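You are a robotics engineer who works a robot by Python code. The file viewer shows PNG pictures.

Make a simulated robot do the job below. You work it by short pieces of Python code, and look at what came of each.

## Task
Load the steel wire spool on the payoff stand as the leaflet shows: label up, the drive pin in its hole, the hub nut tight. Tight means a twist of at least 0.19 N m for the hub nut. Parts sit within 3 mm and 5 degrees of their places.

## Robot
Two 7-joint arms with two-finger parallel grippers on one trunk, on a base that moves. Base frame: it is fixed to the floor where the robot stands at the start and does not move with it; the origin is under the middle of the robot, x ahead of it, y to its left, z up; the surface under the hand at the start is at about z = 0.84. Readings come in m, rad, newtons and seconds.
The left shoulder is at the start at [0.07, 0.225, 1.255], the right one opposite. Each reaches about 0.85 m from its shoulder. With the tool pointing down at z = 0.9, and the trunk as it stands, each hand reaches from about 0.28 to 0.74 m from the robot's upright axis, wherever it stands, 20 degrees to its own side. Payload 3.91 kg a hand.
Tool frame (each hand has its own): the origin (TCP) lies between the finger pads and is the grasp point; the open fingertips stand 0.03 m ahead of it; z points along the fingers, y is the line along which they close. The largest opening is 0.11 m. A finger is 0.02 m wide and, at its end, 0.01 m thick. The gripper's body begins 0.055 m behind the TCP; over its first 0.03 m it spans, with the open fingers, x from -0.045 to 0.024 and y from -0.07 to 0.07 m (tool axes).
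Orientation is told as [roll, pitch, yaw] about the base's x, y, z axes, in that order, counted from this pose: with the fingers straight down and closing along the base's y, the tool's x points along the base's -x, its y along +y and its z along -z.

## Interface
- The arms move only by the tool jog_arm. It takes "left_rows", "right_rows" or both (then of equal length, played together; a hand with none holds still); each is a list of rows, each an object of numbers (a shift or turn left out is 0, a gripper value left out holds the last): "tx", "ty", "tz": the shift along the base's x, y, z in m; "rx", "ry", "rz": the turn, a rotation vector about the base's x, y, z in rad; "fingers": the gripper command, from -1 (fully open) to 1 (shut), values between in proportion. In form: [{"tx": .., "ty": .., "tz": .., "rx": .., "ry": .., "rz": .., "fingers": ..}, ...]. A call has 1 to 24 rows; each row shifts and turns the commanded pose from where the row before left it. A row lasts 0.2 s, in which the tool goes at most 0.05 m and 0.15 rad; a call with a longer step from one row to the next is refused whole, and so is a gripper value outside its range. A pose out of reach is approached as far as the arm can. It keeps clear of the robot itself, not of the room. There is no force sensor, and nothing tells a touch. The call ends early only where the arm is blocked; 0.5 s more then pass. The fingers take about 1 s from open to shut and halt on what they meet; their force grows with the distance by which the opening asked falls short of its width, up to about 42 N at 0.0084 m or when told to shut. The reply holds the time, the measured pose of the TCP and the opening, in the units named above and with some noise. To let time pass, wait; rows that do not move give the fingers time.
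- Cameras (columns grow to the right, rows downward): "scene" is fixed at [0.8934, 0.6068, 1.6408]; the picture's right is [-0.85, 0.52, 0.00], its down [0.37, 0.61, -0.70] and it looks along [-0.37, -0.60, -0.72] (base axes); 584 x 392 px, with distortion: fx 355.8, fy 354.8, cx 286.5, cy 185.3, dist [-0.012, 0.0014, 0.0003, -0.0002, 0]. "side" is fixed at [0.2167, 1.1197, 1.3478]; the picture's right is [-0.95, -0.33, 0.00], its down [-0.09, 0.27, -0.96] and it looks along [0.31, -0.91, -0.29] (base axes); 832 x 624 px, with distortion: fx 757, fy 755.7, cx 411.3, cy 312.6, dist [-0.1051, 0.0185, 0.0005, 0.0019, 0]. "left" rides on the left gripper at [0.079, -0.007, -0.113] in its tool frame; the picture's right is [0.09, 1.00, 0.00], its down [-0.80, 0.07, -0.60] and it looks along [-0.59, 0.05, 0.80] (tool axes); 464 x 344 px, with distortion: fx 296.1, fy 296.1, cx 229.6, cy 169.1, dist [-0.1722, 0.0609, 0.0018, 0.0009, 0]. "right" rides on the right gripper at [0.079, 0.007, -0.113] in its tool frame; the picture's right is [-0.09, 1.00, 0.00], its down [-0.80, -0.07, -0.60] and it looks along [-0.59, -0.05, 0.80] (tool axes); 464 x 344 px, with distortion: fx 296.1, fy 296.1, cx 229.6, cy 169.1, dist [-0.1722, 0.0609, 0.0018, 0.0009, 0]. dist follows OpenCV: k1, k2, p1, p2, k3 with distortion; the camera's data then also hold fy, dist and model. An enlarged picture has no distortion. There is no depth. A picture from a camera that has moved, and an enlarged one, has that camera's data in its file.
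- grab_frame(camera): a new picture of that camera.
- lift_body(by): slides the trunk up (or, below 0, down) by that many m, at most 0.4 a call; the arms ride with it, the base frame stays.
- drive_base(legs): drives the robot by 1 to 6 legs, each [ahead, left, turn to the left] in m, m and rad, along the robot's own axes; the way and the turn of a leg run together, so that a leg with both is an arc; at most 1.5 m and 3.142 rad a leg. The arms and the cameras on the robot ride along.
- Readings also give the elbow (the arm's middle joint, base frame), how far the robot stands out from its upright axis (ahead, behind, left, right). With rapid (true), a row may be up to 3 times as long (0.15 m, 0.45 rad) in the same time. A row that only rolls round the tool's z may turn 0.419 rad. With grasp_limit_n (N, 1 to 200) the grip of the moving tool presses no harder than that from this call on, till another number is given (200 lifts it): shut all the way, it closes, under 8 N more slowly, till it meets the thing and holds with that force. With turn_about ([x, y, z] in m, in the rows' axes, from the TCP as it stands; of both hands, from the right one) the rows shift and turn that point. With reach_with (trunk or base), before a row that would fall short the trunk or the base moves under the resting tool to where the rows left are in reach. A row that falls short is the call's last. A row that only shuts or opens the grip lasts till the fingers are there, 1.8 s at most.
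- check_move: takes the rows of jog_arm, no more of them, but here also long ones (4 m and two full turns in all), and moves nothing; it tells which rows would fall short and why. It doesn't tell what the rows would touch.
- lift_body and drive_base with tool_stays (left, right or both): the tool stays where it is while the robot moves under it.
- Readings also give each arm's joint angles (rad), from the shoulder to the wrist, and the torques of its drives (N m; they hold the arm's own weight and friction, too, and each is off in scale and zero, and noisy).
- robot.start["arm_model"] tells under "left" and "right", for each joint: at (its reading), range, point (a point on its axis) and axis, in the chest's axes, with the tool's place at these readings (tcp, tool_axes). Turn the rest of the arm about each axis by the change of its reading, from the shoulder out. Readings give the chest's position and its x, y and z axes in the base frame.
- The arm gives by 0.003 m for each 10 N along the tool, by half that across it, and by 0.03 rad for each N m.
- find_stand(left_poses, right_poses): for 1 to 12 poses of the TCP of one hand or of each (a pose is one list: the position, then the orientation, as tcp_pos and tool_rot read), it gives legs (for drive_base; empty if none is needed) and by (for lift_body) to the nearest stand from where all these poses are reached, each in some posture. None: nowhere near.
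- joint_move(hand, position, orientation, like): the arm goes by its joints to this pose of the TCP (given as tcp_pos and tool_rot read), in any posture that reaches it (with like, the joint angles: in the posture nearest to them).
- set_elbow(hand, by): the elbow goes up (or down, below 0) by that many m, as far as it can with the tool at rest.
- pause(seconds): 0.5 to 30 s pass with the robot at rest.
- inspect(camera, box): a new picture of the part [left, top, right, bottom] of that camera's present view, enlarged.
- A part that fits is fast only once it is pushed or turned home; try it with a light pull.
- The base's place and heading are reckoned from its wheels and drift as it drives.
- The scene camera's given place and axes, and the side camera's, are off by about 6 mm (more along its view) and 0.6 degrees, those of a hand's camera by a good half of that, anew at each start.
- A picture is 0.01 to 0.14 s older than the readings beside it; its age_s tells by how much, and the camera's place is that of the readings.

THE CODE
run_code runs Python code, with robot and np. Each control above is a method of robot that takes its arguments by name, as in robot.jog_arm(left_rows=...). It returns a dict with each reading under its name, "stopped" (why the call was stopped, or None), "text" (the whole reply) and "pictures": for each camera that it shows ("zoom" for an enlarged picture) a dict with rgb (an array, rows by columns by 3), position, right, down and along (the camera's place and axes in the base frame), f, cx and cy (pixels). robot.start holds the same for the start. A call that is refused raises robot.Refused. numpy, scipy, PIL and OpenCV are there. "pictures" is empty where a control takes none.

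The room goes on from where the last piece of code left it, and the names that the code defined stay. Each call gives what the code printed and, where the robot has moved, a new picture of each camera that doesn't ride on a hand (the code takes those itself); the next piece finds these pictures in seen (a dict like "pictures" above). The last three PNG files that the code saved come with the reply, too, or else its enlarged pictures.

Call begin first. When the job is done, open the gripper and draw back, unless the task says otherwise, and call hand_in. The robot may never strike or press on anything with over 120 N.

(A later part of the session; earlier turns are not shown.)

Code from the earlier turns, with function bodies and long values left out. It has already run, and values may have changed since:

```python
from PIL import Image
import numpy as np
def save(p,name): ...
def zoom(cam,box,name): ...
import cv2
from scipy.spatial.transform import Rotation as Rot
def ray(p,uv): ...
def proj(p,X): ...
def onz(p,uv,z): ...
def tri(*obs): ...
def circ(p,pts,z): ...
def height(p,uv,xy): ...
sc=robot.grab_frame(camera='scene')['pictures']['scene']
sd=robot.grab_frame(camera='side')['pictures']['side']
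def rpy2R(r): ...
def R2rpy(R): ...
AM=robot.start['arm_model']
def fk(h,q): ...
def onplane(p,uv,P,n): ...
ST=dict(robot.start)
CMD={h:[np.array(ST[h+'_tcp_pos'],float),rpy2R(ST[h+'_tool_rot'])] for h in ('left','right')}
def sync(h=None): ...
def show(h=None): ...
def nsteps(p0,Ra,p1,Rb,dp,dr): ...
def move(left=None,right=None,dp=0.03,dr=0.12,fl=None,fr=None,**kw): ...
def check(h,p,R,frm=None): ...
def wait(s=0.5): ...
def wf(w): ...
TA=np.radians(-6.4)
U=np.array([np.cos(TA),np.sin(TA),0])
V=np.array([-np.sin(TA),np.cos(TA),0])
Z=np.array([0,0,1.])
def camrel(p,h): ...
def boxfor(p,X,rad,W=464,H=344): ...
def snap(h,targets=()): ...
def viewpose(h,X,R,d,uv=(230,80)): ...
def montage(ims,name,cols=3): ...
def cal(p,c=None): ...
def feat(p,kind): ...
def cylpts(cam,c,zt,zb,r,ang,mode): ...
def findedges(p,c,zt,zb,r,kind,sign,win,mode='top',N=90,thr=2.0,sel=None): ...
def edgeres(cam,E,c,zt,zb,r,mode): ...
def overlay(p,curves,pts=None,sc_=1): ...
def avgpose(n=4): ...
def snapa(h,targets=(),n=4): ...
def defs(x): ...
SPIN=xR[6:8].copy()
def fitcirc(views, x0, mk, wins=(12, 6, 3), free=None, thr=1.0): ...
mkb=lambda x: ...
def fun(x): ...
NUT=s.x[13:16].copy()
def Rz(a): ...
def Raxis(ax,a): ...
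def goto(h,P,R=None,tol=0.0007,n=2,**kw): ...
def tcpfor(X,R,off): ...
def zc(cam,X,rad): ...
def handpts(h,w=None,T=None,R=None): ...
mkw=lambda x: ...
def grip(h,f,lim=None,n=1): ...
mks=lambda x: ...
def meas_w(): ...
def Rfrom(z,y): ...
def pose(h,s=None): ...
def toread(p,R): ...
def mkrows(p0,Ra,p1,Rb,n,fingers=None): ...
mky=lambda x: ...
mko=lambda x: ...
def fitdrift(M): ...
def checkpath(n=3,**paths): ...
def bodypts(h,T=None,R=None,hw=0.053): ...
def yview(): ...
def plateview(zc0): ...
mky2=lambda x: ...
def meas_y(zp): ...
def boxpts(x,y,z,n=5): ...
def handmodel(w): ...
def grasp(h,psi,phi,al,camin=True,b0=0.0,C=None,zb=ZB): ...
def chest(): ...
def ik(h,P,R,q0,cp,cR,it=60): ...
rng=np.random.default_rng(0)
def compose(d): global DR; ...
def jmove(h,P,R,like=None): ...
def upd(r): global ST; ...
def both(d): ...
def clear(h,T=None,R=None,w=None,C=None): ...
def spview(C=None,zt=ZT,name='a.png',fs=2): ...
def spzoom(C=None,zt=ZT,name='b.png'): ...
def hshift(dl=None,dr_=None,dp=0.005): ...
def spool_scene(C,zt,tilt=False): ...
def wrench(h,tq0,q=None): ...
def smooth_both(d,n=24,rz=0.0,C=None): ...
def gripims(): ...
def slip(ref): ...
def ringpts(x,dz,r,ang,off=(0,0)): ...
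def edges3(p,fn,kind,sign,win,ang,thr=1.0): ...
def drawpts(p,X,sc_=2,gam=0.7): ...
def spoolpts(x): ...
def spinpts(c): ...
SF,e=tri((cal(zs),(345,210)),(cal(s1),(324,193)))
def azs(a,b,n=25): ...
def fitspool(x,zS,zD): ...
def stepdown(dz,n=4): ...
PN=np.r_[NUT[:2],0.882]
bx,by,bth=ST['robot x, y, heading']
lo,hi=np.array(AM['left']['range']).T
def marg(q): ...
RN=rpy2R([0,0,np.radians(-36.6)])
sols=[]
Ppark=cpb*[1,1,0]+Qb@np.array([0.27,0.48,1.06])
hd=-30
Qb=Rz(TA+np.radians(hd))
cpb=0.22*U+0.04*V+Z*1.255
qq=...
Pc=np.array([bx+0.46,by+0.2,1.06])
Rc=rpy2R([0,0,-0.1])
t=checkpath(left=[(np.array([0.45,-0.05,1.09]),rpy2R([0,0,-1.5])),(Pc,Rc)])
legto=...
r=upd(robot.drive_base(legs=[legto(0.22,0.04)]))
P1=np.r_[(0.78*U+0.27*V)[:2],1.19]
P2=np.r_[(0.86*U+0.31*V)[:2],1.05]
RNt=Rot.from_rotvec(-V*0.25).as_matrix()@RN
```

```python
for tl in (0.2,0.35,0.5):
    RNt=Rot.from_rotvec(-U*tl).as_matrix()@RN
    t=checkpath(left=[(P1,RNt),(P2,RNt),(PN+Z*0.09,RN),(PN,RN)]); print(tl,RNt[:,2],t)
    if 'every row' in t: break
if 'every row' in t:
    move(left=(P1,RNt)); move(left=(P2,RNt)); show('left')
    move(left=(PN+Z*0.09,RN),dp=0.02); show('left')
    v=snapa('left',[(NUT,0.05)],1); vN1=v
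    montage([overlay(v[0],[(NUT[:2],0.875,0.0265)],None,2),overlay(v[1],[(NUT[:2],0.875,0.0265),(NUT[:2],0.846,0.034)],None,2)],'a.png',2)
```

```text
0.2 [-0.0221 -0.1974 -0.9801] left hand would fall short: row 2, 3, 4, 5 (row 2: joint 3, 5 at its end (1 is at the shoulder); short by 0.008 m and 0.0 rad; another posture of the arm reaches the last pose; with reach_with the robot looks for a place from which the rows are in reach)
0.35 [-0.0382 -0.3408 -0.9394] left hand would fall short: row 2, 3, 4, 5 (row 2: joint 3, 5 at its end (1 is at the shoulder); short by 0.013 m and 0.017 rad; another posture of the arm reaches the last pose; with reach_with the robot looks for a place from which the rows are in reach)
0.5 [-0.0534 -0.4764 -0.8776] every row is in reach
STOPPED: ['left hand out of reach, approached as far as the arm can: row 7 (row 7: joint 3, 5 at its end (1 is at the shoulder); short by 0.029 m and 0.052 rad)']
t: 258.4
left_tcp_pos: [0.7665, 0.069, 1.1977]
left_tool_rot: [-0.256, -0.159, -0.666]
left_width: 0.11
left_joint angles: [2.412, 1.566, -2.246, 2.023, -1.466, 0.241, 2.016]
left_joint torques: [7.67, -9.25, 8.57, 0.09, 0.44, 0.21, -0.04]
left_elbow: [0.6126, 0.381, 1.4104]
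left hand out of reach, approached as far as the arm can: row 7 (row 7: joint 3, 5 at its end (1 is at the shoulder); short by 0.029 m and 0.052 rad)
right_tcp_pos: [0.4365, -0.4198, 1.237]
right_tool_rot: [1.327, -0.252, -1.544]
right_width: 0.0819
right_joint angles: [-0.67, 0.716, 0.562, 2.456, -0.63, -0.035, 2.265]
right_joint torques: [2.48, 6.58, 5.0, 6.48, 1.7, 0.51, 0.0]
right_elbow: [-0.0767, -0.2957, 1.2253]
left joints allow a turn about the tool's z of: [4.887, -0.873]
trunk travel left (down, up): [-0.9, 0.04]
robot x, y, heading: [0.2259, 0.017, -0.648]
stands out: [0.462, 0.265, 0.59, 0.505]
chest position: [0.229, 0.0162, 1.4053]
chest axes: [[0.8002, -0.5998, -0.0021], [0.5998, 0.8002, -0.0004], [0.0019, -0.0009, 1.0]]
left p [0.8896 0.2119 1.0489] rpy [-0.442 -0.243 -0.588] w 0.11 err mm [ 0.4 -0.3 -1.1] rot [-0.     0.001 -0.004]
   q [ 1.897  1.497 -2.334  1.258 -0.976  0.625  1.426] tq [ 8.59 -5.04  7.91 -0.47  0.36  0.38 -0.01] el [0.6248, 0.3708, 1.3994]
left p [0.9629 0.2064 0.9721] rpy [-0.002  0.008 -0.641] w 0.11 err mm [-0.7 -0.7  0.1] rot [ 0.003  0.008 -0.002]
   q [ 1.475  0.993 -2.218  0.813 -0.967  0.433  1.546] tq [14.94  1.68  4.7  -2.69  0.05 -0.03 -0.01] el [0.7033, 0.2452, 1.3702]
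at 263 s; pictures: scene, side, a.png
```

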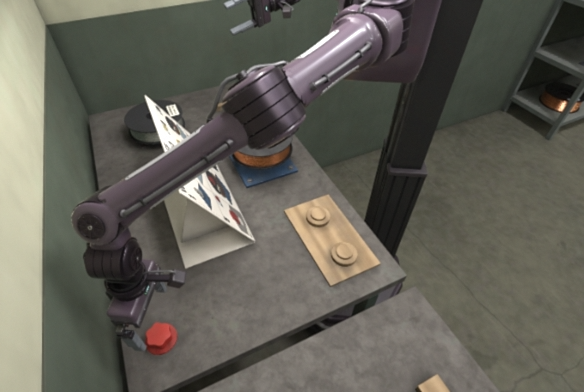

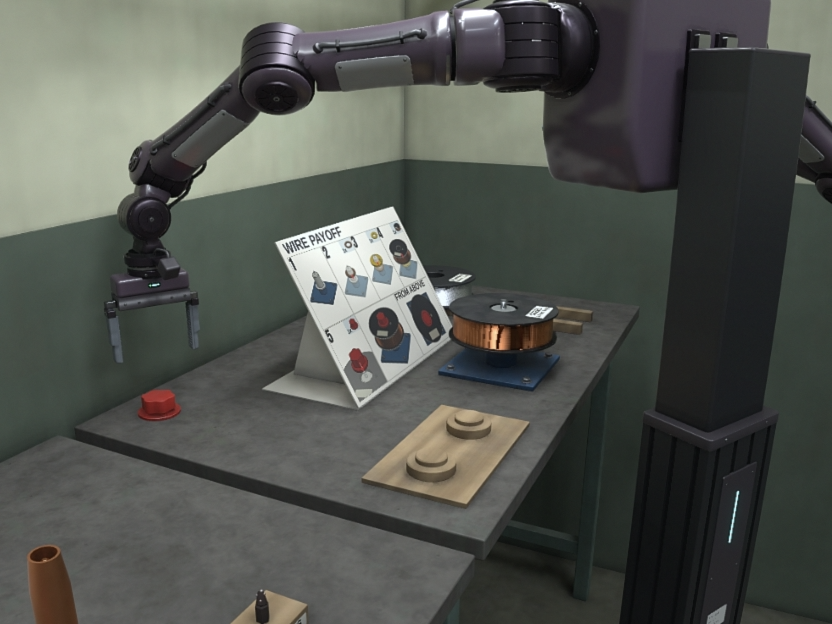

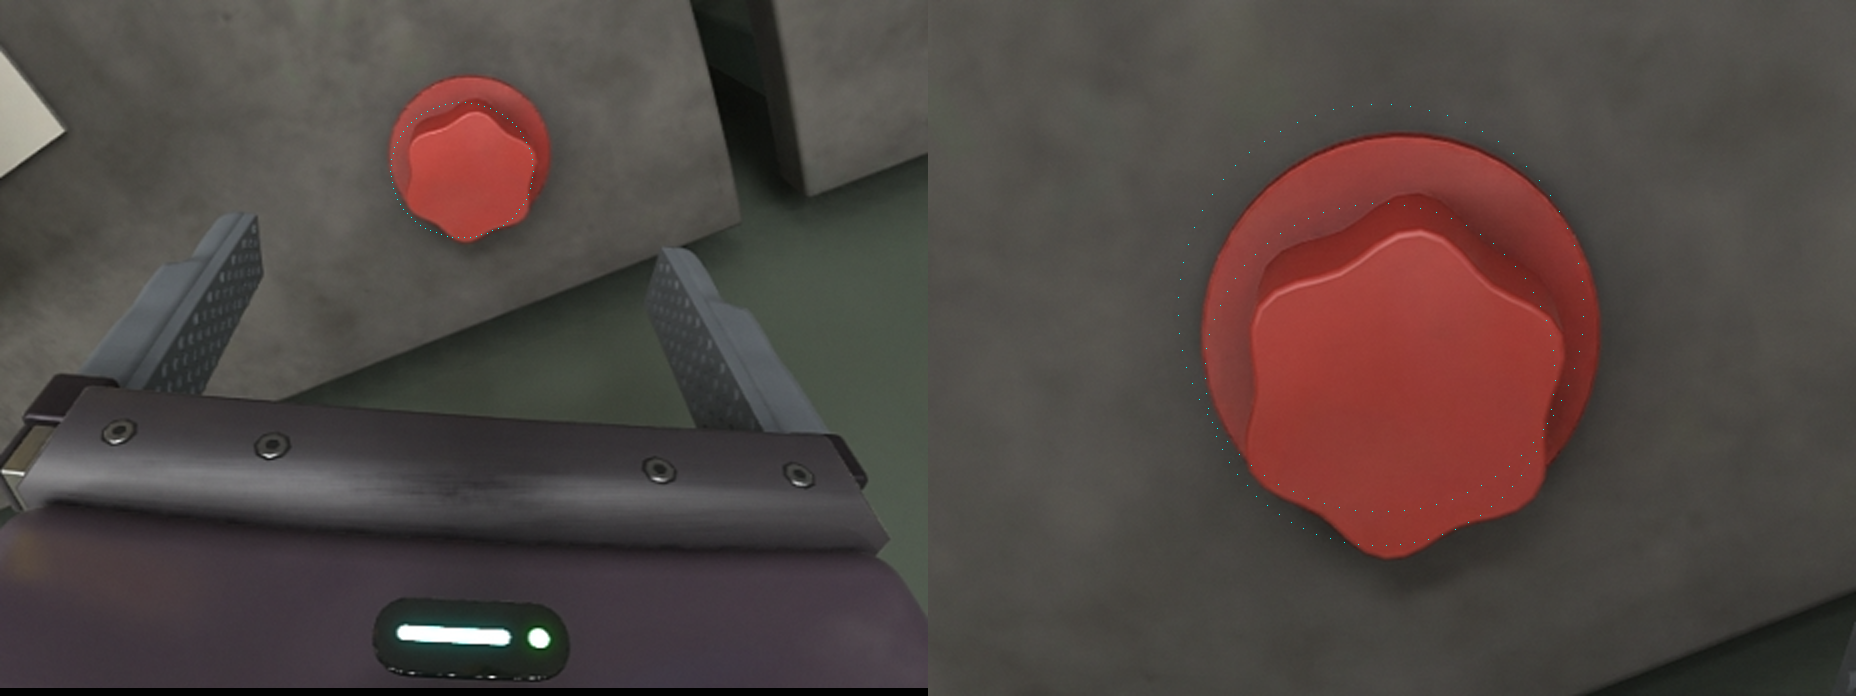

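```python
def patchshift(a,b,box):
    x0,y0,x1,y1=box; A=np.asarray(a['rgb']).mean(2)[y0:y1,x0:x1].astype(np.float32);B=np.asarray(b['rgb']).mean(2)[y0:y1,x0:x1].astype(np.float32)
    return np.round(cv2.phaseCorrelate(A,B)[0],2)
print('leaflet shift px',patchshift(sd,seen['side'],(270,205,420,400)))
def mv(h,P,R=None,**kw):
    if not move(**{h:(P,R)},**kw): raise RuntimeError('move fell short')
mv('left',CMD['left'][0]+[0.004,0.002,-0.04],dp=0.015)
vN2=snapa('left',[(NUT+[0.004,0.002,0],0.05)],1)
mkf=lambda x:[(x[:2],x[2],x[2]-0.004,x[3],'red',-1,'sil',lambda a,f:np.cos(a-np.radians(143))>-0.3)]
xf=fitcirc([vN1[1],vN2[1]],[0.967,0.209,0.846,0.033],mkf,(25,10,4),thr=3); print(xf)
L=[(1417,230),(1562,338),(1538,497),(1391,557),(1250,468),(1258,308)]
lob=np.array([onz(cal(vN1[1]),((u-928)/2-.25,v/2-.25),0.873) for u,v in L]); c=lob.mean(0); d=lob-c; az=np.degrees(np.arctan2(d[:,1],d[:,0])); print(c,az,np.linalg.norm(d,axis=1),np.mean(az%60))
Image.fromarray(overlay(vN2[1],[(xf[0][:2],xf[0][2],xf[0][3]),(xf[0][:2],0.873,0.026)],None,2)).save('a.png')
z=zc('side',NUT+[0,0,0.005],0.06); Image.fromarray(overlay(z,[(NUT[:2],0.875,0.026),(NUT[:2],0.846,0.033)],proj(cal(z),handpts('left')))).save('b.png')
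```

```text
leaflet shift px [-0.01  0.  ]
(array([0.9588, 0.2133, 0.8808, 0.0285]), 0.5, 108)
[0.9687 0.2081 0.873 ] [ 143.6719   81.365    22.8455  -36.0974  -99.2302 -156.9292] [0.0261 0.026  0.0266 0.0259 0.0263 0.0262] 22.60425882110893
at 266 s; pictures: scene, side, a.png, b.png
```

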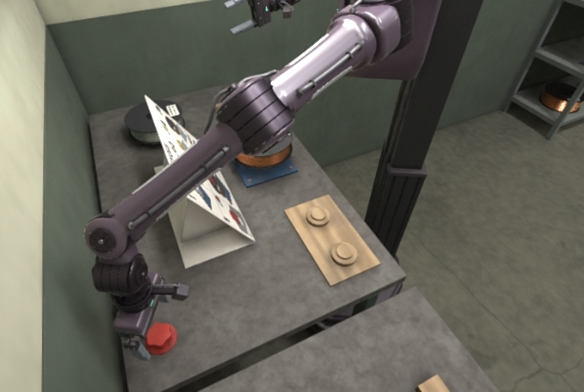

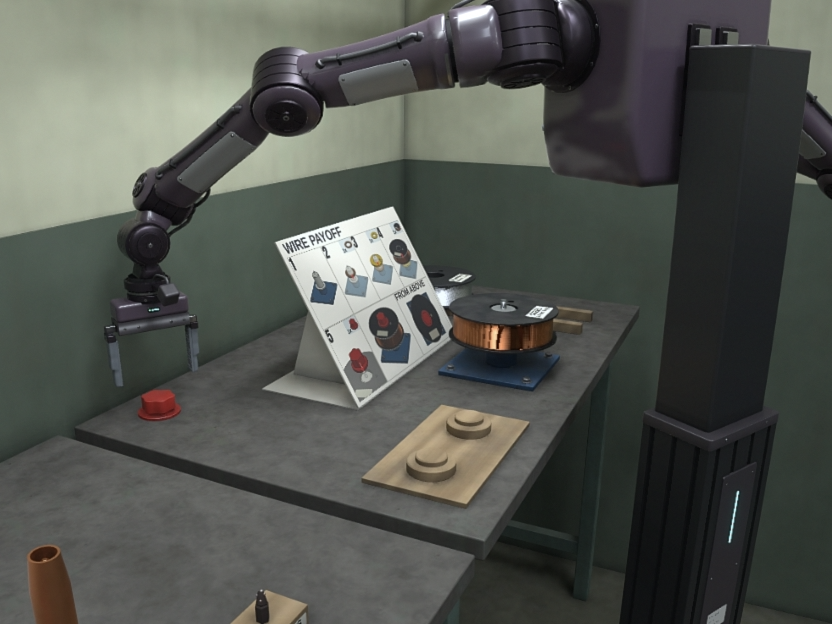

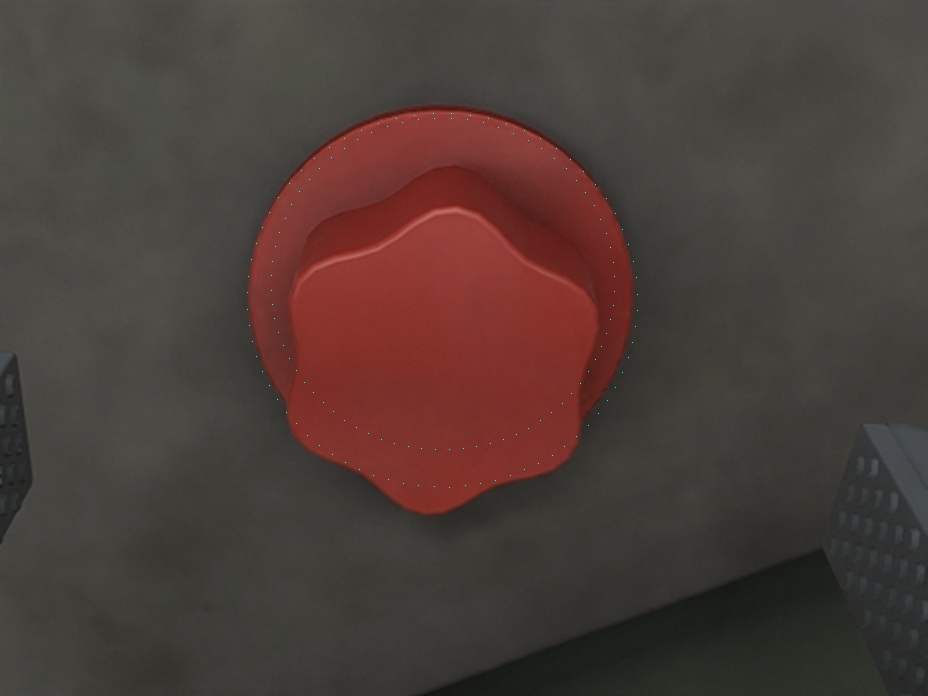

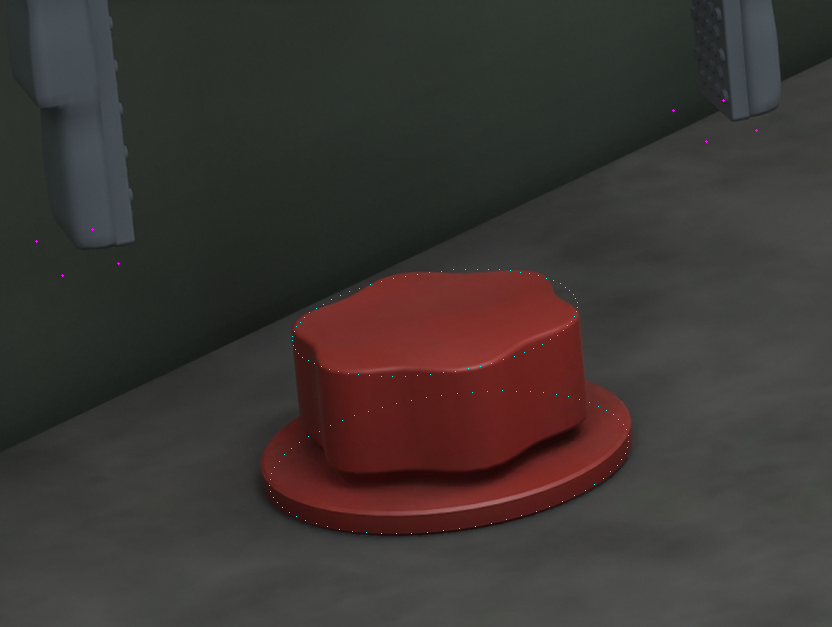

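```python
mkf=lambda x:[(x[:2],x[2],x[2],x[3],'red',-1,'top',lambda a,f:np.cos(a-np.radians(143))>-0.35)]
for vv in (vN1,vN2):
    print(fitcirc([vv[1]],[0.967,0.209,0.846,0.034],mkf,(25,10,4),thr=3,free=[0,1,2]))
L2=[(454,207),(597,315),(573,457),(430,514),(290,425),(297,283)]
for vv,LL,o in ((vN1,L,928),(vN2,L2,0)):
    lob=np.array([onz(cal(vv[1]),((u-o)/2-.25,v/2-.25),0.871) for u,v in LL]); c=lob.mean(0); d=lob-c; az=np.degrees(np.arctan2(d[:,1],d[:,0])); print(c,np.linalg.norm(d,axis=1).mean(),np.mean(az%60))
NC=c.copy(); T,R=pose('left'); print(NC-T, CMD['left'][0]-T)
tgt=CMD['left'][0].copy(); tgt[:2]+=(NC-T)[:2]; tgt[2]=0.8815
RN=rpy2R([0,0,np.radians(-37.2)])
print(check('left',tgt,RN))
mv('left',tgt+Z*0.03,RN,dp=0.01,fl=wf(0.075)); mv('left',tgt,RN,dp=0.008); show('left')
v=snapa('left',[(NC,0.05)],1); vN3=v
Image.fromarray(overlay(v[1],[(NC[:2],0.871,0.026),(NC[:2],0.8455,0.034)],proj(cal(v[1]),handpts('left')),2)).save('a.png')
z=zc('side',NUT+[0,0,0.0],0.06); save(z,'b.png')
```

```text
(array([0.9694, 0.2074, 0.8438, 0.034 ]), 0.25, 55)
(array([0.9698, 0.2058, 0.8444, 0.034 ]), 0.28, 55)
[0.9693 0.2077 0.871 ] 0.02642987364946588 22.604258821108925
[0.9699 0.206  0.871 ] 0.026417657066005736 21.891119627164073
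[ 0.0023 -0.0011 -0.0618] [ 0.0001  0.002  -0.0008]
every row is in reach
left p [0.9706 0.2086 0.8807] rpy [-0.004  0.001 -0.649] w 0.075 err mm [ 0.7  0.6 -0.8] rot [-0.003  0.003  0.001]
   q [ 1.061  0.675 -2.299  0.255 -0.661  0.759  1.693] tq [15.46  6.36  1.14 -5.19 -0.13 -0.02 -0.09] el [0.6872, 0.1688, 1.2746]
at 269 s; pictures: scene, side, a.png, b.png
```

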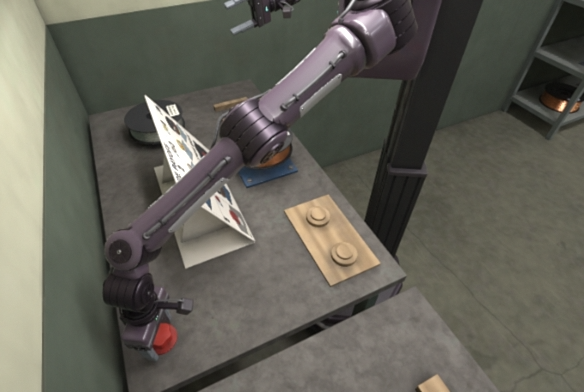

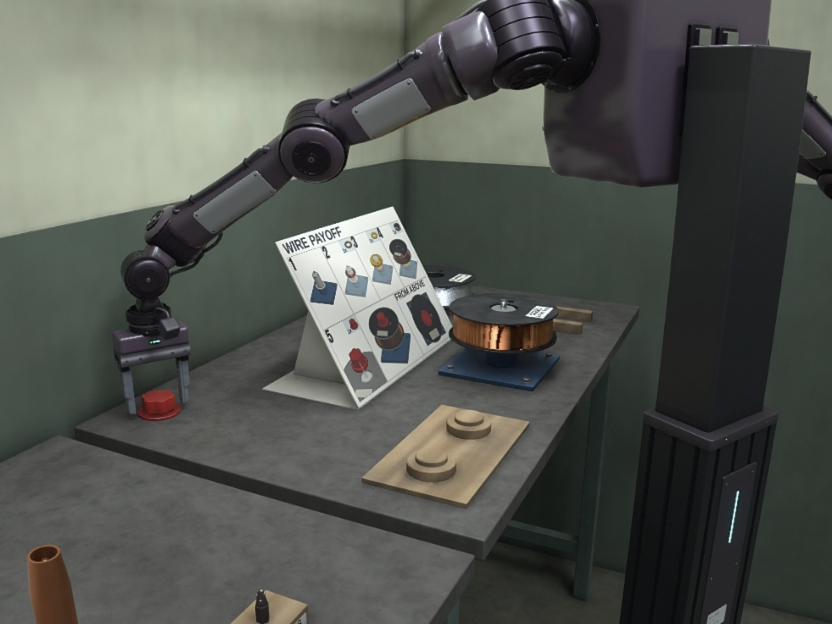

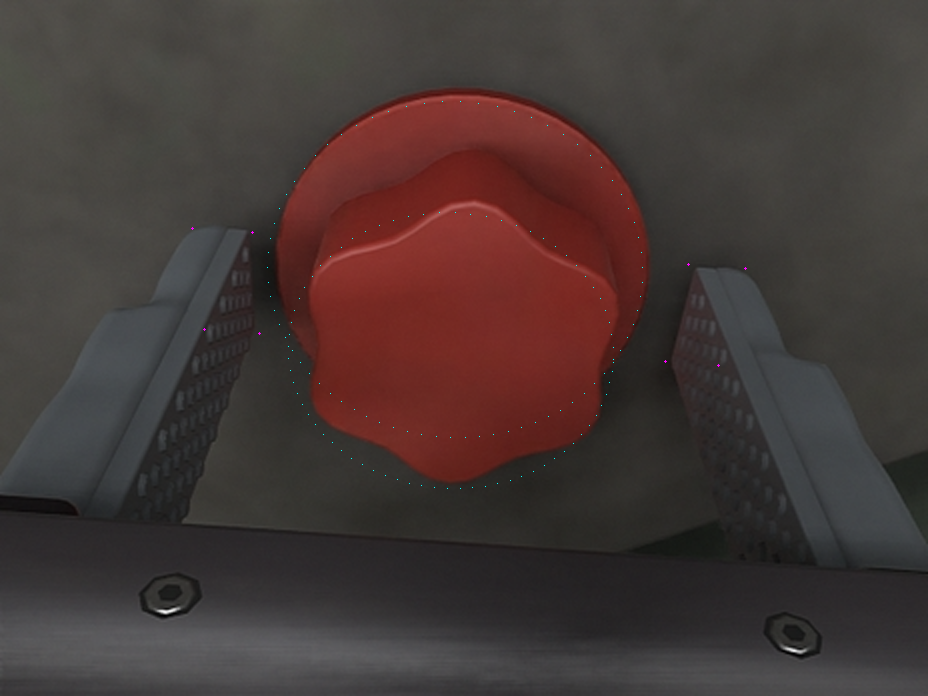

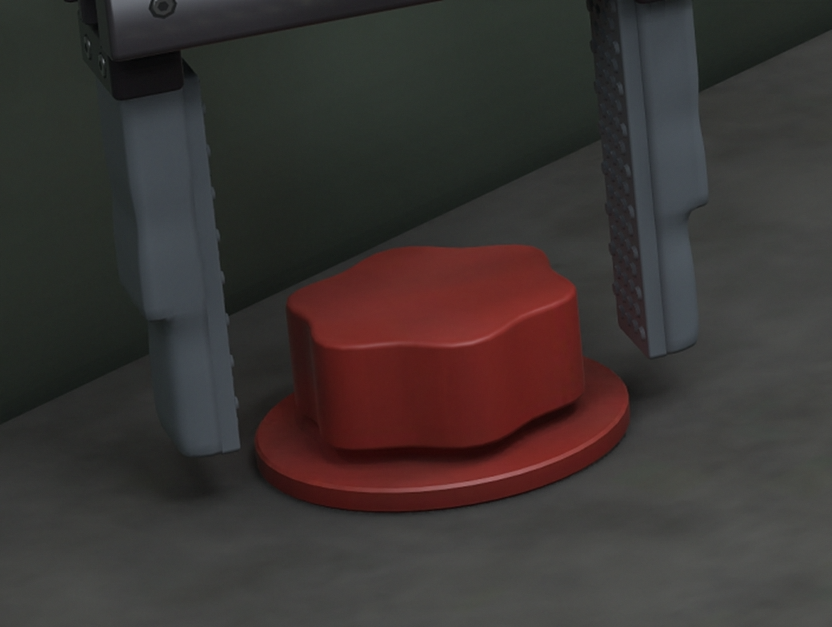

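```python
grip('left',1,25); wait(0.5); show('left')
mv('left',CMD['left'][0]+Z*0.02,dp=0.005); mv('left',CMD['left'][0]+Z*0.07,dp=0.015); show('left')
def nutinhand(zguess=0.036):
    v=snapa('left',[(pose('left')[0]-Z*0.025,0.05)],1); T,R=pose('left')
    yaw=np.arctan2(R[1,0],R[0,0])
    mk=lambda x:[(x[:2],x[2],x[2],x[3],'red',-1,'top',lambda a,f:np.cos(a-yaw)>-0.3)]
    x=fitcirc([v[1]],[*T[:2],T[2]-zguess,0.034],mk,(15,8,4),thr=3,free=[0,1,2]); off=R.T@(x[0][:3]-T); print(x,'in tool',off)
    return v,x[0],off
v,xn,offN=nutinhand()
Image.fromarray(overlay(v[1],[(xn[:2],xn[2],0.034),(xn[:2],xn[2]+0.0265,0.0264)],proj(cal(v[1]),handpts('left')),2)).save('a.png')
z=zc('side',xn[:3]+Z*0.01,0.06); save(z,'b.png')
```

```text
left p [0.9705 0.2089 0.8818] rpy [-0.002  0.005 -0.646] w 0.0511 err mm [0.6 0.9 0.3] rot [0.001 0.005 0.004]
   q [ 1.059  0.668 -2.309  0.244 -0.661  0.77   1.7  ] tq [13.67  6.35  0.71 -5.04 -0.19 -0.06 -0.06] el [0.6849, 0.1728, 1.2754]
left p [0.9695 0.2093 0.9718] rpy [ 0.001  0.007 -0.648] w 0.0511 err mm [-0.4  1.3  0.3] rot [0.005 0.005 0.002]
   q [ 1.395  0.962 -2.124  0.716 -0.998  0.429  1.475] tq [14.24  1.93  4.08 -3.56 -0.01  0.07 -0.04] el [0.7023, 0.235, 1.3651]
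(array([0.9693, 0.2098, 0.932 , 0.034 ]), 0.2, 43) in tool [0.0006 0.0003 0.0395]
at 274 s; pictures: scene, side, a.png, b.png
```

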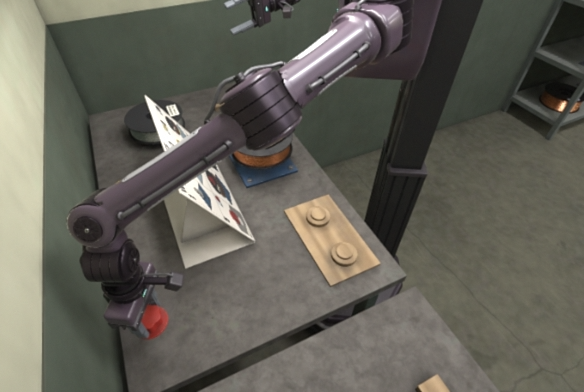

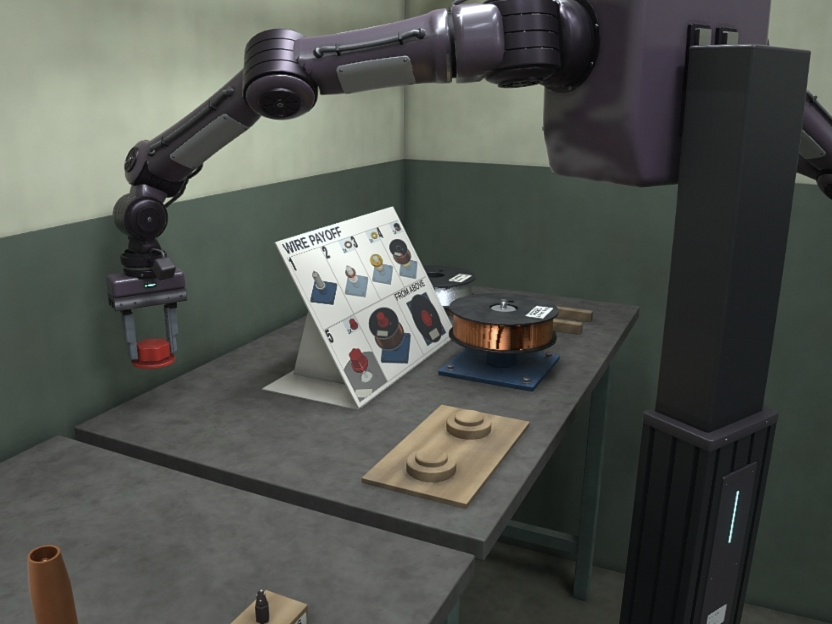

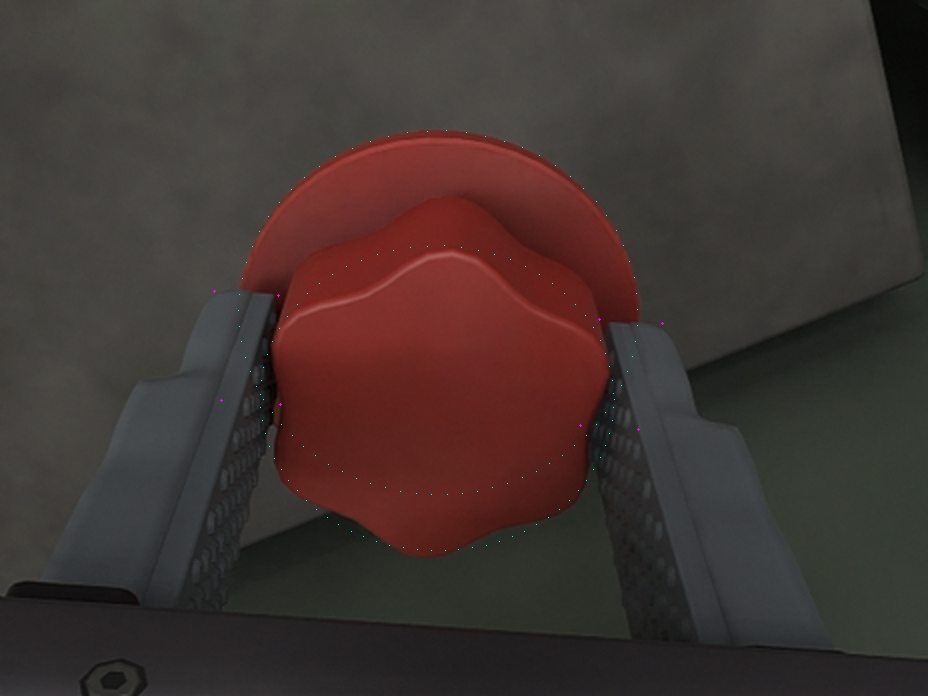

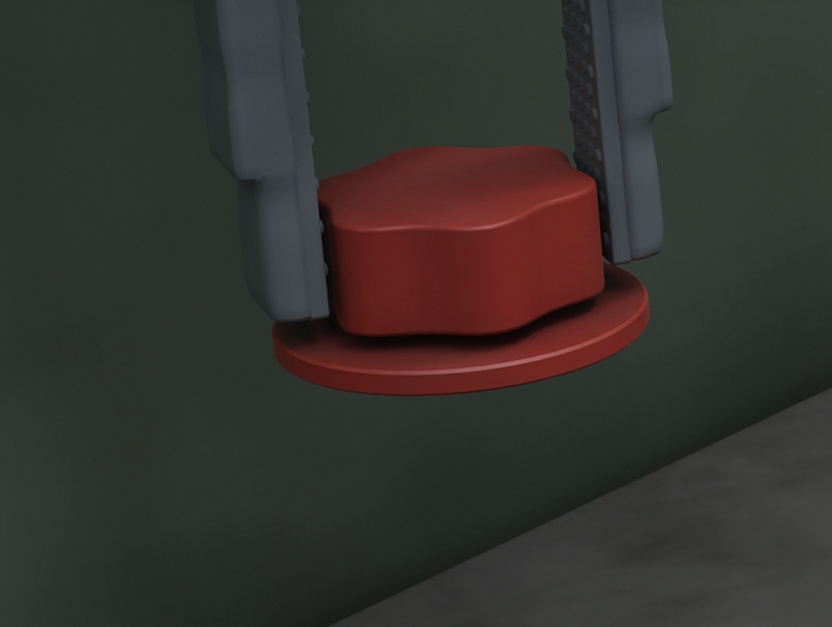

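```python
mv('left',CMD['left'][0]+Z*0.04-U*0.02,dp=0.015)
r=upd(robot.drive_base(legs=[legto(-0.06,0.04)])); sync(); show(); print(ST['robot x, y, heading'])
T=CMD['left'][0]; print(T@U,T@V)
Pn=np.r_[(0.50*U+0.05*V)[:2],1.08]
print(checkpath(left=[(np.r_[(0.56*U+0.2*V)[:2],1.04],CMD['left'][1]),(Pn,CMD['left'][1])]))
```

```text
left p [0.6701 0.2406 1.0113] rpy [-0.002  0.002 -0.648] w 0.0511 err mm [0. 0. 0.] rot [0. 0. 0.]
   q [ 1.536  1.122 -2.084  0.962 -1.103  0.288  1.478] tq [13.17  0.06  5.7  -2.32  0.08  0.06 -0.11] el [0.4106, 0.3103, 1.3907]
right p [ 0.1581 -0.387   1.2369] rpy [ 1.327 -0.252 -1.542] w 0.0819 err mm [0. 0. 0.] rot [0. 0. 0.]
   q [-0.675  0.714  0.56   2.456 -0.627 -0.033  2.26 ] tq [2.73 6.05 4.89 6.14 1.78 0.46 0.02] el [-0.3547, -0.2676, 1.2229]
[-0.0551, 0.0496, -0.645]
0.6391381721946461 0.3137762666203611
every row is in reach
at 277 s; pictures: scene, side
```

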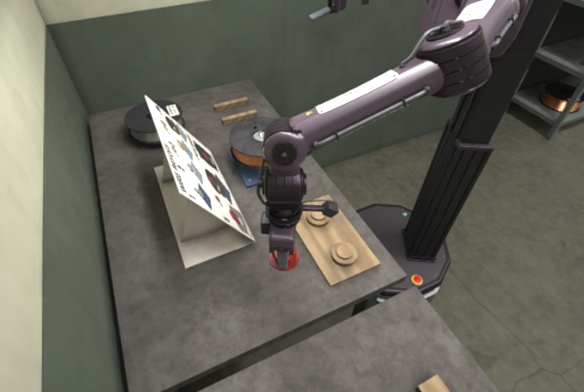

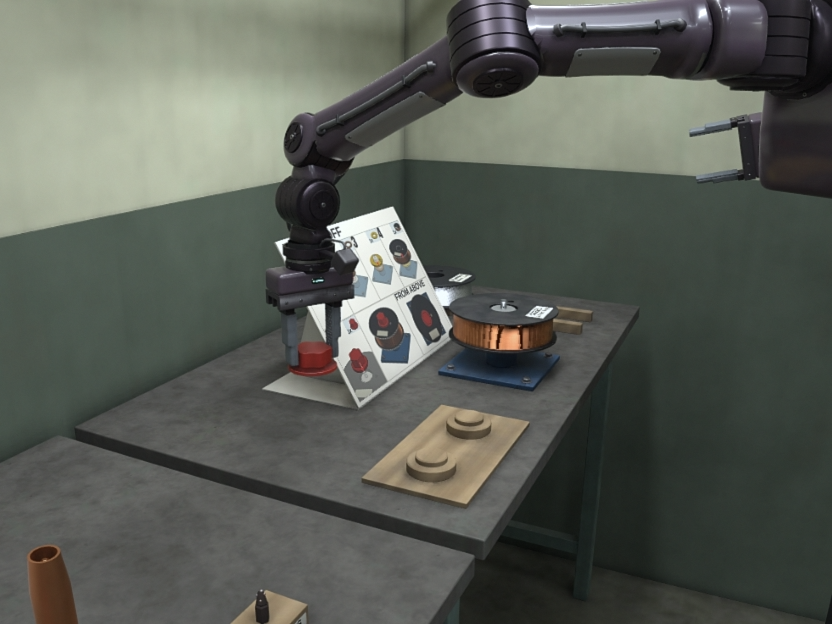

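```python
mv('left',np.r_[(0.56*U+0.2*V)[:2],1.04]); mv('left',np.r_[(0.47*U+0.02*V)[:2],1.08])
th=ST['robot x, y, heading'][2]
r=upd(robot.drive_base(legs=[[0,0,float(TA-th)]])); 
r=upd(robot.drive_base(legs=[legto(0.0,-0.17)])); sync(); show(); print(ST['robot x, y, heading'],ST['stands out'])
R1=rpy2R([0,0,TA])
t=checkpath(left=[(np.r_[SPIN,1.08]-U*0.0,R1),(np.r_[SPIN,0.995],R1)]); print(t)
```

```text
left p [0.4799 0.0183 1.0804] rpy [ 0.003  0.003 -0.135] w 0.0511 err mm [0. 0. 0.] rot [0. 0. 0.]
   q [ 1.709  0.89  -1.955  1.798 -1.283  0.024  2.459] tq [15.31 -0.32  8.37  0.26 -0.15 -0.04  0.03] el [0.3121, 0.238, 1.4282]
right p [ 0.3857 -0.4456  1.2355] rpy [ 1.329 -0.25  -1.029] w 0.0819 err mm [0. 0. 0.] rot [0. 0. 0.]
   q [-0.677  0.714  0.562  2.456 -0.627 -0.031  2.258] tq [ 1.87  5.51  5.26  7.14  1.58  0.59 -0.05] el [-0.1222, -0.5899, 1.2249]
[-0.0153, -0.1695, -0.128] [0.519, 0.265, 0.521, 0.506]
every row is in reach
at 286 s; pictures: scene, side
```

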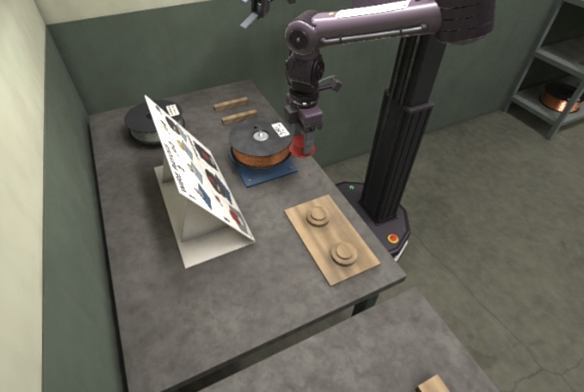

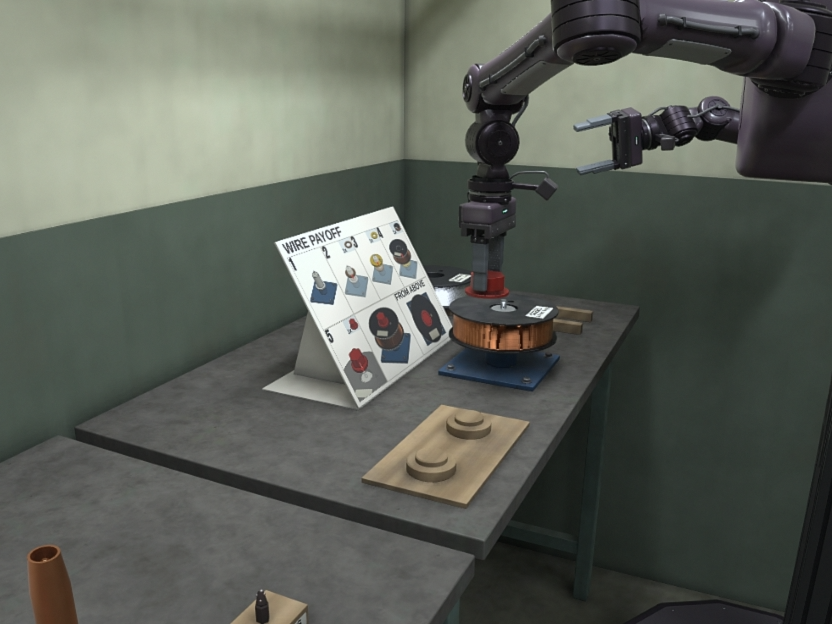

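```python
res=[];ims=[]
for yaw in (TA,TA-np.pi*0.5,TA-np.pi*0.999):
    Rr=rpy2R([0,0,yaw]); P=np.r_[SPIN,1.10]-Rr[:,0]*0.035
    mv('left',P,Rr)
    v=snapa('left',[(np.r_[SPIN,0.957],0.065)],1)
    xs=fitcirc([v[1]],[*SPIN,0.9565,0.0212],mks,(30,12,5,3),free=[0,1],thr=3); print(xs); res.append(xs[0][:2])
    ims.append(overlay(v[1],[(xs[0][:2],0.9565,0.0212),(xs[0][:2],0.9725,0.0052)]))
show('left'); print(np.mean(res,0)-SPIN)
montage(ims,'a.png')
```

```text
(array([ 0.4952, -0.1873,  0.9565,  0.0212]), 0.26, 90)
(array([ 0.4975, -0.1873,  0.9565,  0.0212]), 0.47, 87)
(array([ 0.4962, -0.189 ,  0.9565,  0.0212]), 0.5, 90)
left p [ 0.4555 -0.1862  1.1012] rpy [-0.006 -0.004  3.038] w 0.0511 err mm [-1.8  1.6  1.2] rot [0.006 0.003 0.005]
   q [ 1.981  0.182 -2.236  1.698 -0.951  0.33  -0.065] tq [17.03  1.52  6.77 -2.75 -0.01 -0.07 -0.07] el [0.3664, 0.0488, 1.5153]
[0.0042 0.0037]
at 297 s; pictures: scene, side, a.png
```

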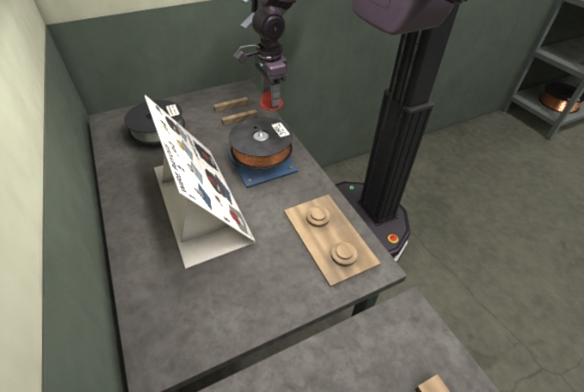

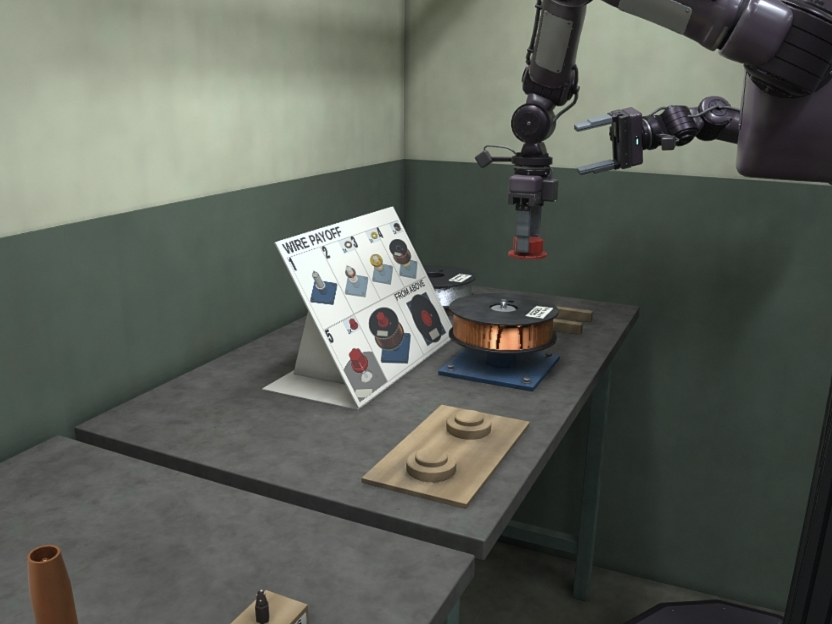

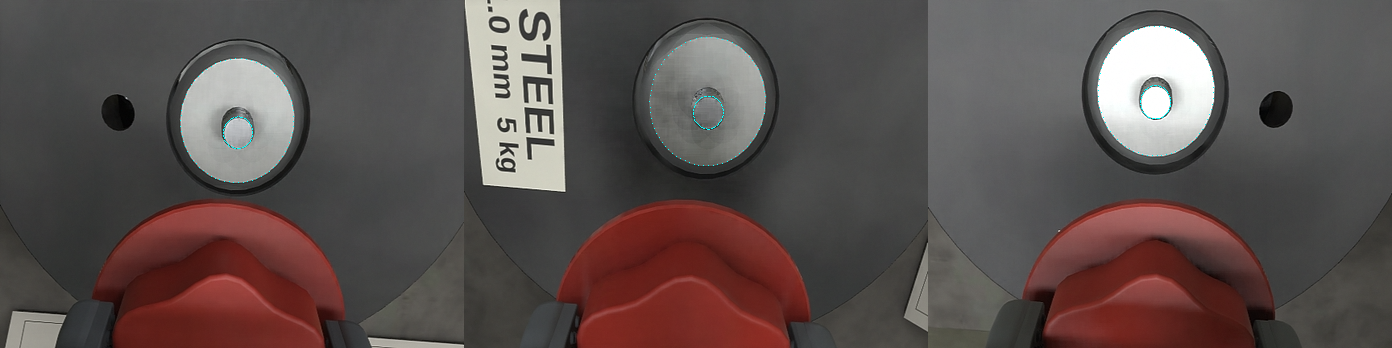

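```python
dd=SPIN-np.mean(res,0); 
hl_=[]
for im_v in [v]:
    xh=fitcirc([im_v[1]],[*(res[-1]-0.045*V[:2]),0.9575,0.006],mkb,(10,5,3),free=[0,1]); hl_.append(xh[0][:2]-res[-1]); print(xh,hl_)
HOFF=hl_[0]
compose(np.r_[dd,0]); sync()
Y0=TA+0.05-0.3   # start yaw
mv('left',np.r_[SPIN,1.08],rpy2R([0,0,TA-np.pi/2])); 
R1=rpy2R([0,0,Y0]); mv('left',np.r_[SPIN,1.06],R1)
offN0=np.array([0.0006,0.0003,0.0415])
mv('left',tcpfor(np.r_[SPIN,0.988],R1,offN0),R1,dp=0.01); show('left'); print([l for l in ST['text'].split('\n') if 'allow' in l])
def nutcheck(zb,pics=True):
    v,xn,off=nutinhand(0.039); T,R=pose('left')
    vh=snap('left',[(np.r_[SPIN+HOFF,0.9575],0.025)])[1]
    xh=fitcirc([vh],[*(SPIN+HOFF),0.9575,0.006],mkb,(25,10,4),free=[0,1]); 
    print('hole',xh,'nut-stud by hand cam',np.round((xn[:2]-(xh[0][:2]-HOFF))*1000,1))
    a=zc('side',np.r_[SPIN,zb],0.045); b=zc('scene',np.r_[SPIN,zb+0.005],0.06)
    mk=lambda x:[(x[:2],x[2]+0.004,x[2],0.034,'red',-1,'sil',lambda a,f:f)]
    xf=fitcirc([a,b],[*SF[:2],zb],mk,(15,6,3),thr=2); print('fixed',xf,'nut-stud',np.round((xf[0][:2]-SF[:2])*1000,1))
    Image.fromarray(overlay(a,[(xf[0][:2],xf[0][2],0.034),(SF[:2],SF[2],0.005)])).save('a.png')
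    montage([overlay(b,[(xf[0][:2],xf[0][2],0.034),(SF[:2],SF[2],0.005)]),overlay(v[1],[(xn[:2],xn[2],0.034)]),overlay(vh,[(xh[0][:2],0.9575,0.006)])],'b.png',3)
    return xf[0]
xf=nutcheck(0.988)
```

```text
(array([ 0.4902, -0.2332,  0.9575,  0.006 ]), 0.26, 90) [array([-0.006 , -0.0442])]
left p [ 0.4932 -0.1919  1.0296] rpy [ 0.005  0.002 -0.369] w 0.0511 err mm [0.6 0.2 0.1] rot [ 0.005  0.    -0.007]
   q [ 1.552  0.225 -1.93   1.347 -1.216  0.061  2.464] tq [17.95 -0.38  7.94 -0.53 -0.02  0.11 -0.07] el [0.3836, 0.0551, 1.393]
["left joints allow a turn about the tool's z of: [5.76, -0.698]"]
(array([ 0.4924, -0.1912,  0.9898,  0.034 ]), 0.26, 44) in tool [0.0005 0.0004 0.0398]
hole (array([ 0.4855, -0.236 ,  0.9575,  0.006 ]), 0.39, 56) nut-stud by hand cam [0.9 0.6]
fixed (array([ 0.4923, -0.1923,  0.9894]), 0.75, 88) nut-stud [0.8 0.2]
at 304 s; pictures: scene, side, a.png, b.png
```

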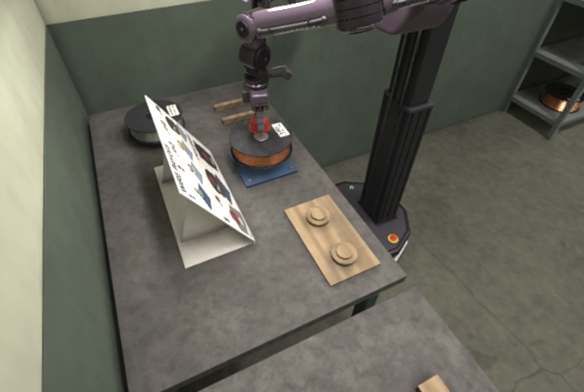

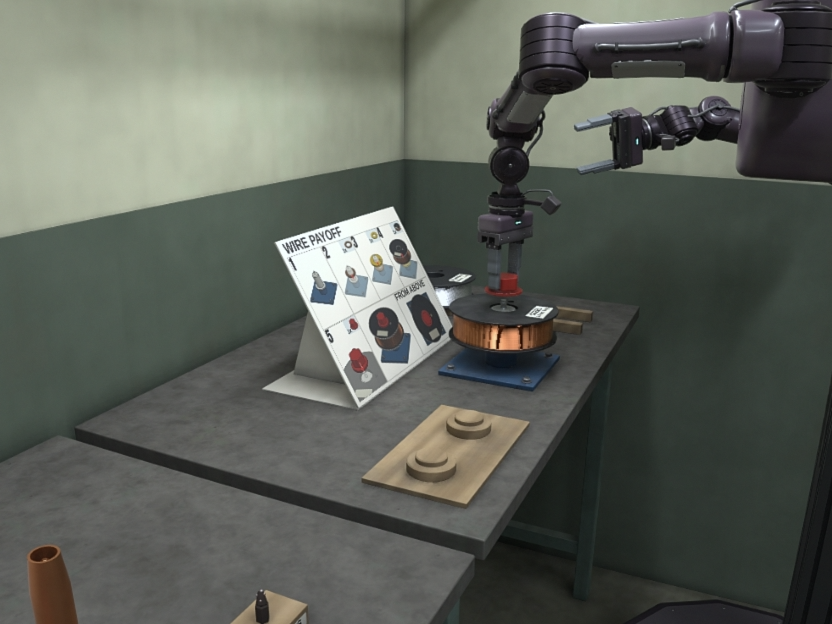

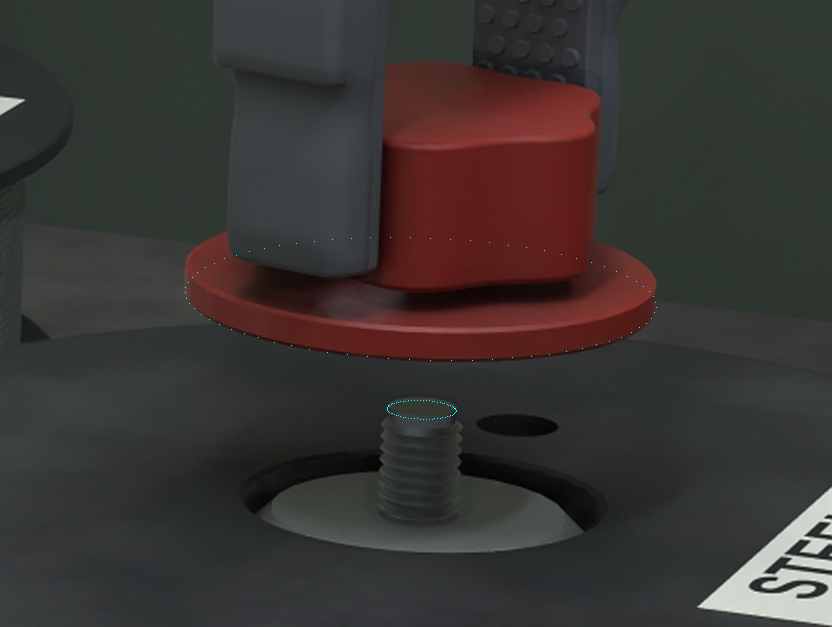

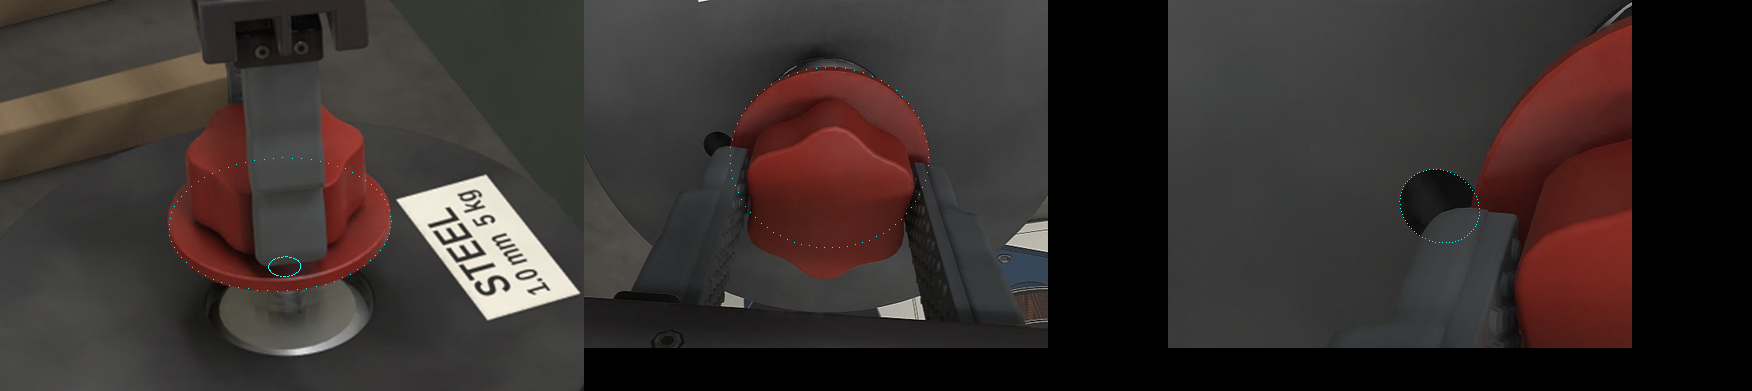

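```python
NB=CMD['left'][0]+CMD['left'][1]@offN0+[-0.0008,-0.0004,0]   # commanded nut-bottom point
YAW=Y0+0.38
R1=rpy2R([0,0,YAW]); NB[2]-=0.013; mv('left',tcpfor(NB,R1,offN0),R1,dp=0.004)
BOXD=boxfor(sd,np.r_[SPIN,0.972],0.045,832,624); BOXS=boxfor(sc,np.r_[SPIN,0.975],0.06,584,392)
def nutz(z0,both_=False):
    a=robot.inspect(camera='side',box=BOXD)['pictures']['zoom']; a['h']='side'; vs=[a]
    if both_:
        b=robot.inspect(camera='scene',box=BOXS)['pictures']['zoom']; b['h']='scene'; vs.append(b)
    mk=lambda x:[(x[:2],x[2]+0.004,x[2],0.034,'red',-1,'sil',lambda a,f:f)]
    xf=fitcirc(vs,[*SF[:2],z0],mk,(20,6,3),thr=2,free=[0,1,2] if both_ else [0,2])
    return xf[0],vs
zn=0.9764; x,vs=nutz(zn,True); zn=x[2]; print(x,x[:2]-SF[:2])
TQn=np.array(ST['left_joint torques']); zc0=CMD['left'][0][2]-zn
for i in range(12):
    mv('left',CMD['left'][0]-Z*0.001)
    x,vs=nutz(zn-0.0005); zn=x[2]; lag=zn-(CMD['left'][0][2]-zc0)
    print(round(CMD['left'][0][2],4),'nut z',round(zn,4),'x',round(x[0]-SF[0],4),'lag mm',round(lag*1000,1),wrench('left',TQn)[0])
    if lag>0.0015: break
Image.fromarray(overlay(vs[0],[(x[:2],x[2],0.034)])).save('a.png'); show('left')
```

```text
[ 0.4916 -0.1904  0.9781] [0.0001 0.002 ]
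1.0155 nut z 0.9761 x 0.0001 lag mm -0.9 [ 1.9 -2.7 -1.7]
1.0145 nut z 0.9754 x -0.0001 lag mm -0.6 [ 1.1 -0.7 -1.1]
1.0135 nut z 0.9739 x 0.0002 lag mm -1.2 [ 3.7 -3.3 -2.8]
1.0125 nut z 0.9733 x 0.0001 lag mm -0.8 [ 0.  -0.  -1.3]
1.0115 nut z 0.9716 x -0.0002 lag mm -1.4 [ 0.2 -2.2 -1.2]
1.0105 nut z 0.9704 x -0.0012 lag mm -1.7 [ 1.6 -2.9 -1.3]
1.0095 nut z 0.9697 x -0.0007 lag mm -1.4 [ 1.  -2.5 -1.4]
1.0085 nut z 0.969 x -0.0005 lag mm -1.0 [ 1.2 -2.3 -2.3]
1.0075 nut z 0.9683 x -0.0002 lag mm -0.8 [-0.7  0.4 -0.7]
1.0065 nut z 0.9668 x -0.0003 lag mm -1.3 [ 1.6 -0.6 -1.7]
1.0055 nut z 0.9668 x -0.0003 lag mm -0.3 [ 3.5 -2.  -6.2]
1.0045 nut z 0.9668 x -0.0003 lag mm 0.7 [ 3.5 -1.7 -9.4]
left p [ 0.4916 -0.1922  1.0068] rpy [0.003 0.005 0.008] w 0.0511 err mm [-0.3  0.1  2.3] rot [ 0.003  0.005 -0.01 ]
   q [ 1.459  0.23  -1.869  1.295 -1.232 -0.016  2.786] tq [15.08  0.16  5.58 -0.24 -0.23 -0.22 -0.1 ] el [0.3815, 0.0581, 1.3686]
at 311 s; pictures: scene, side, a.png
```

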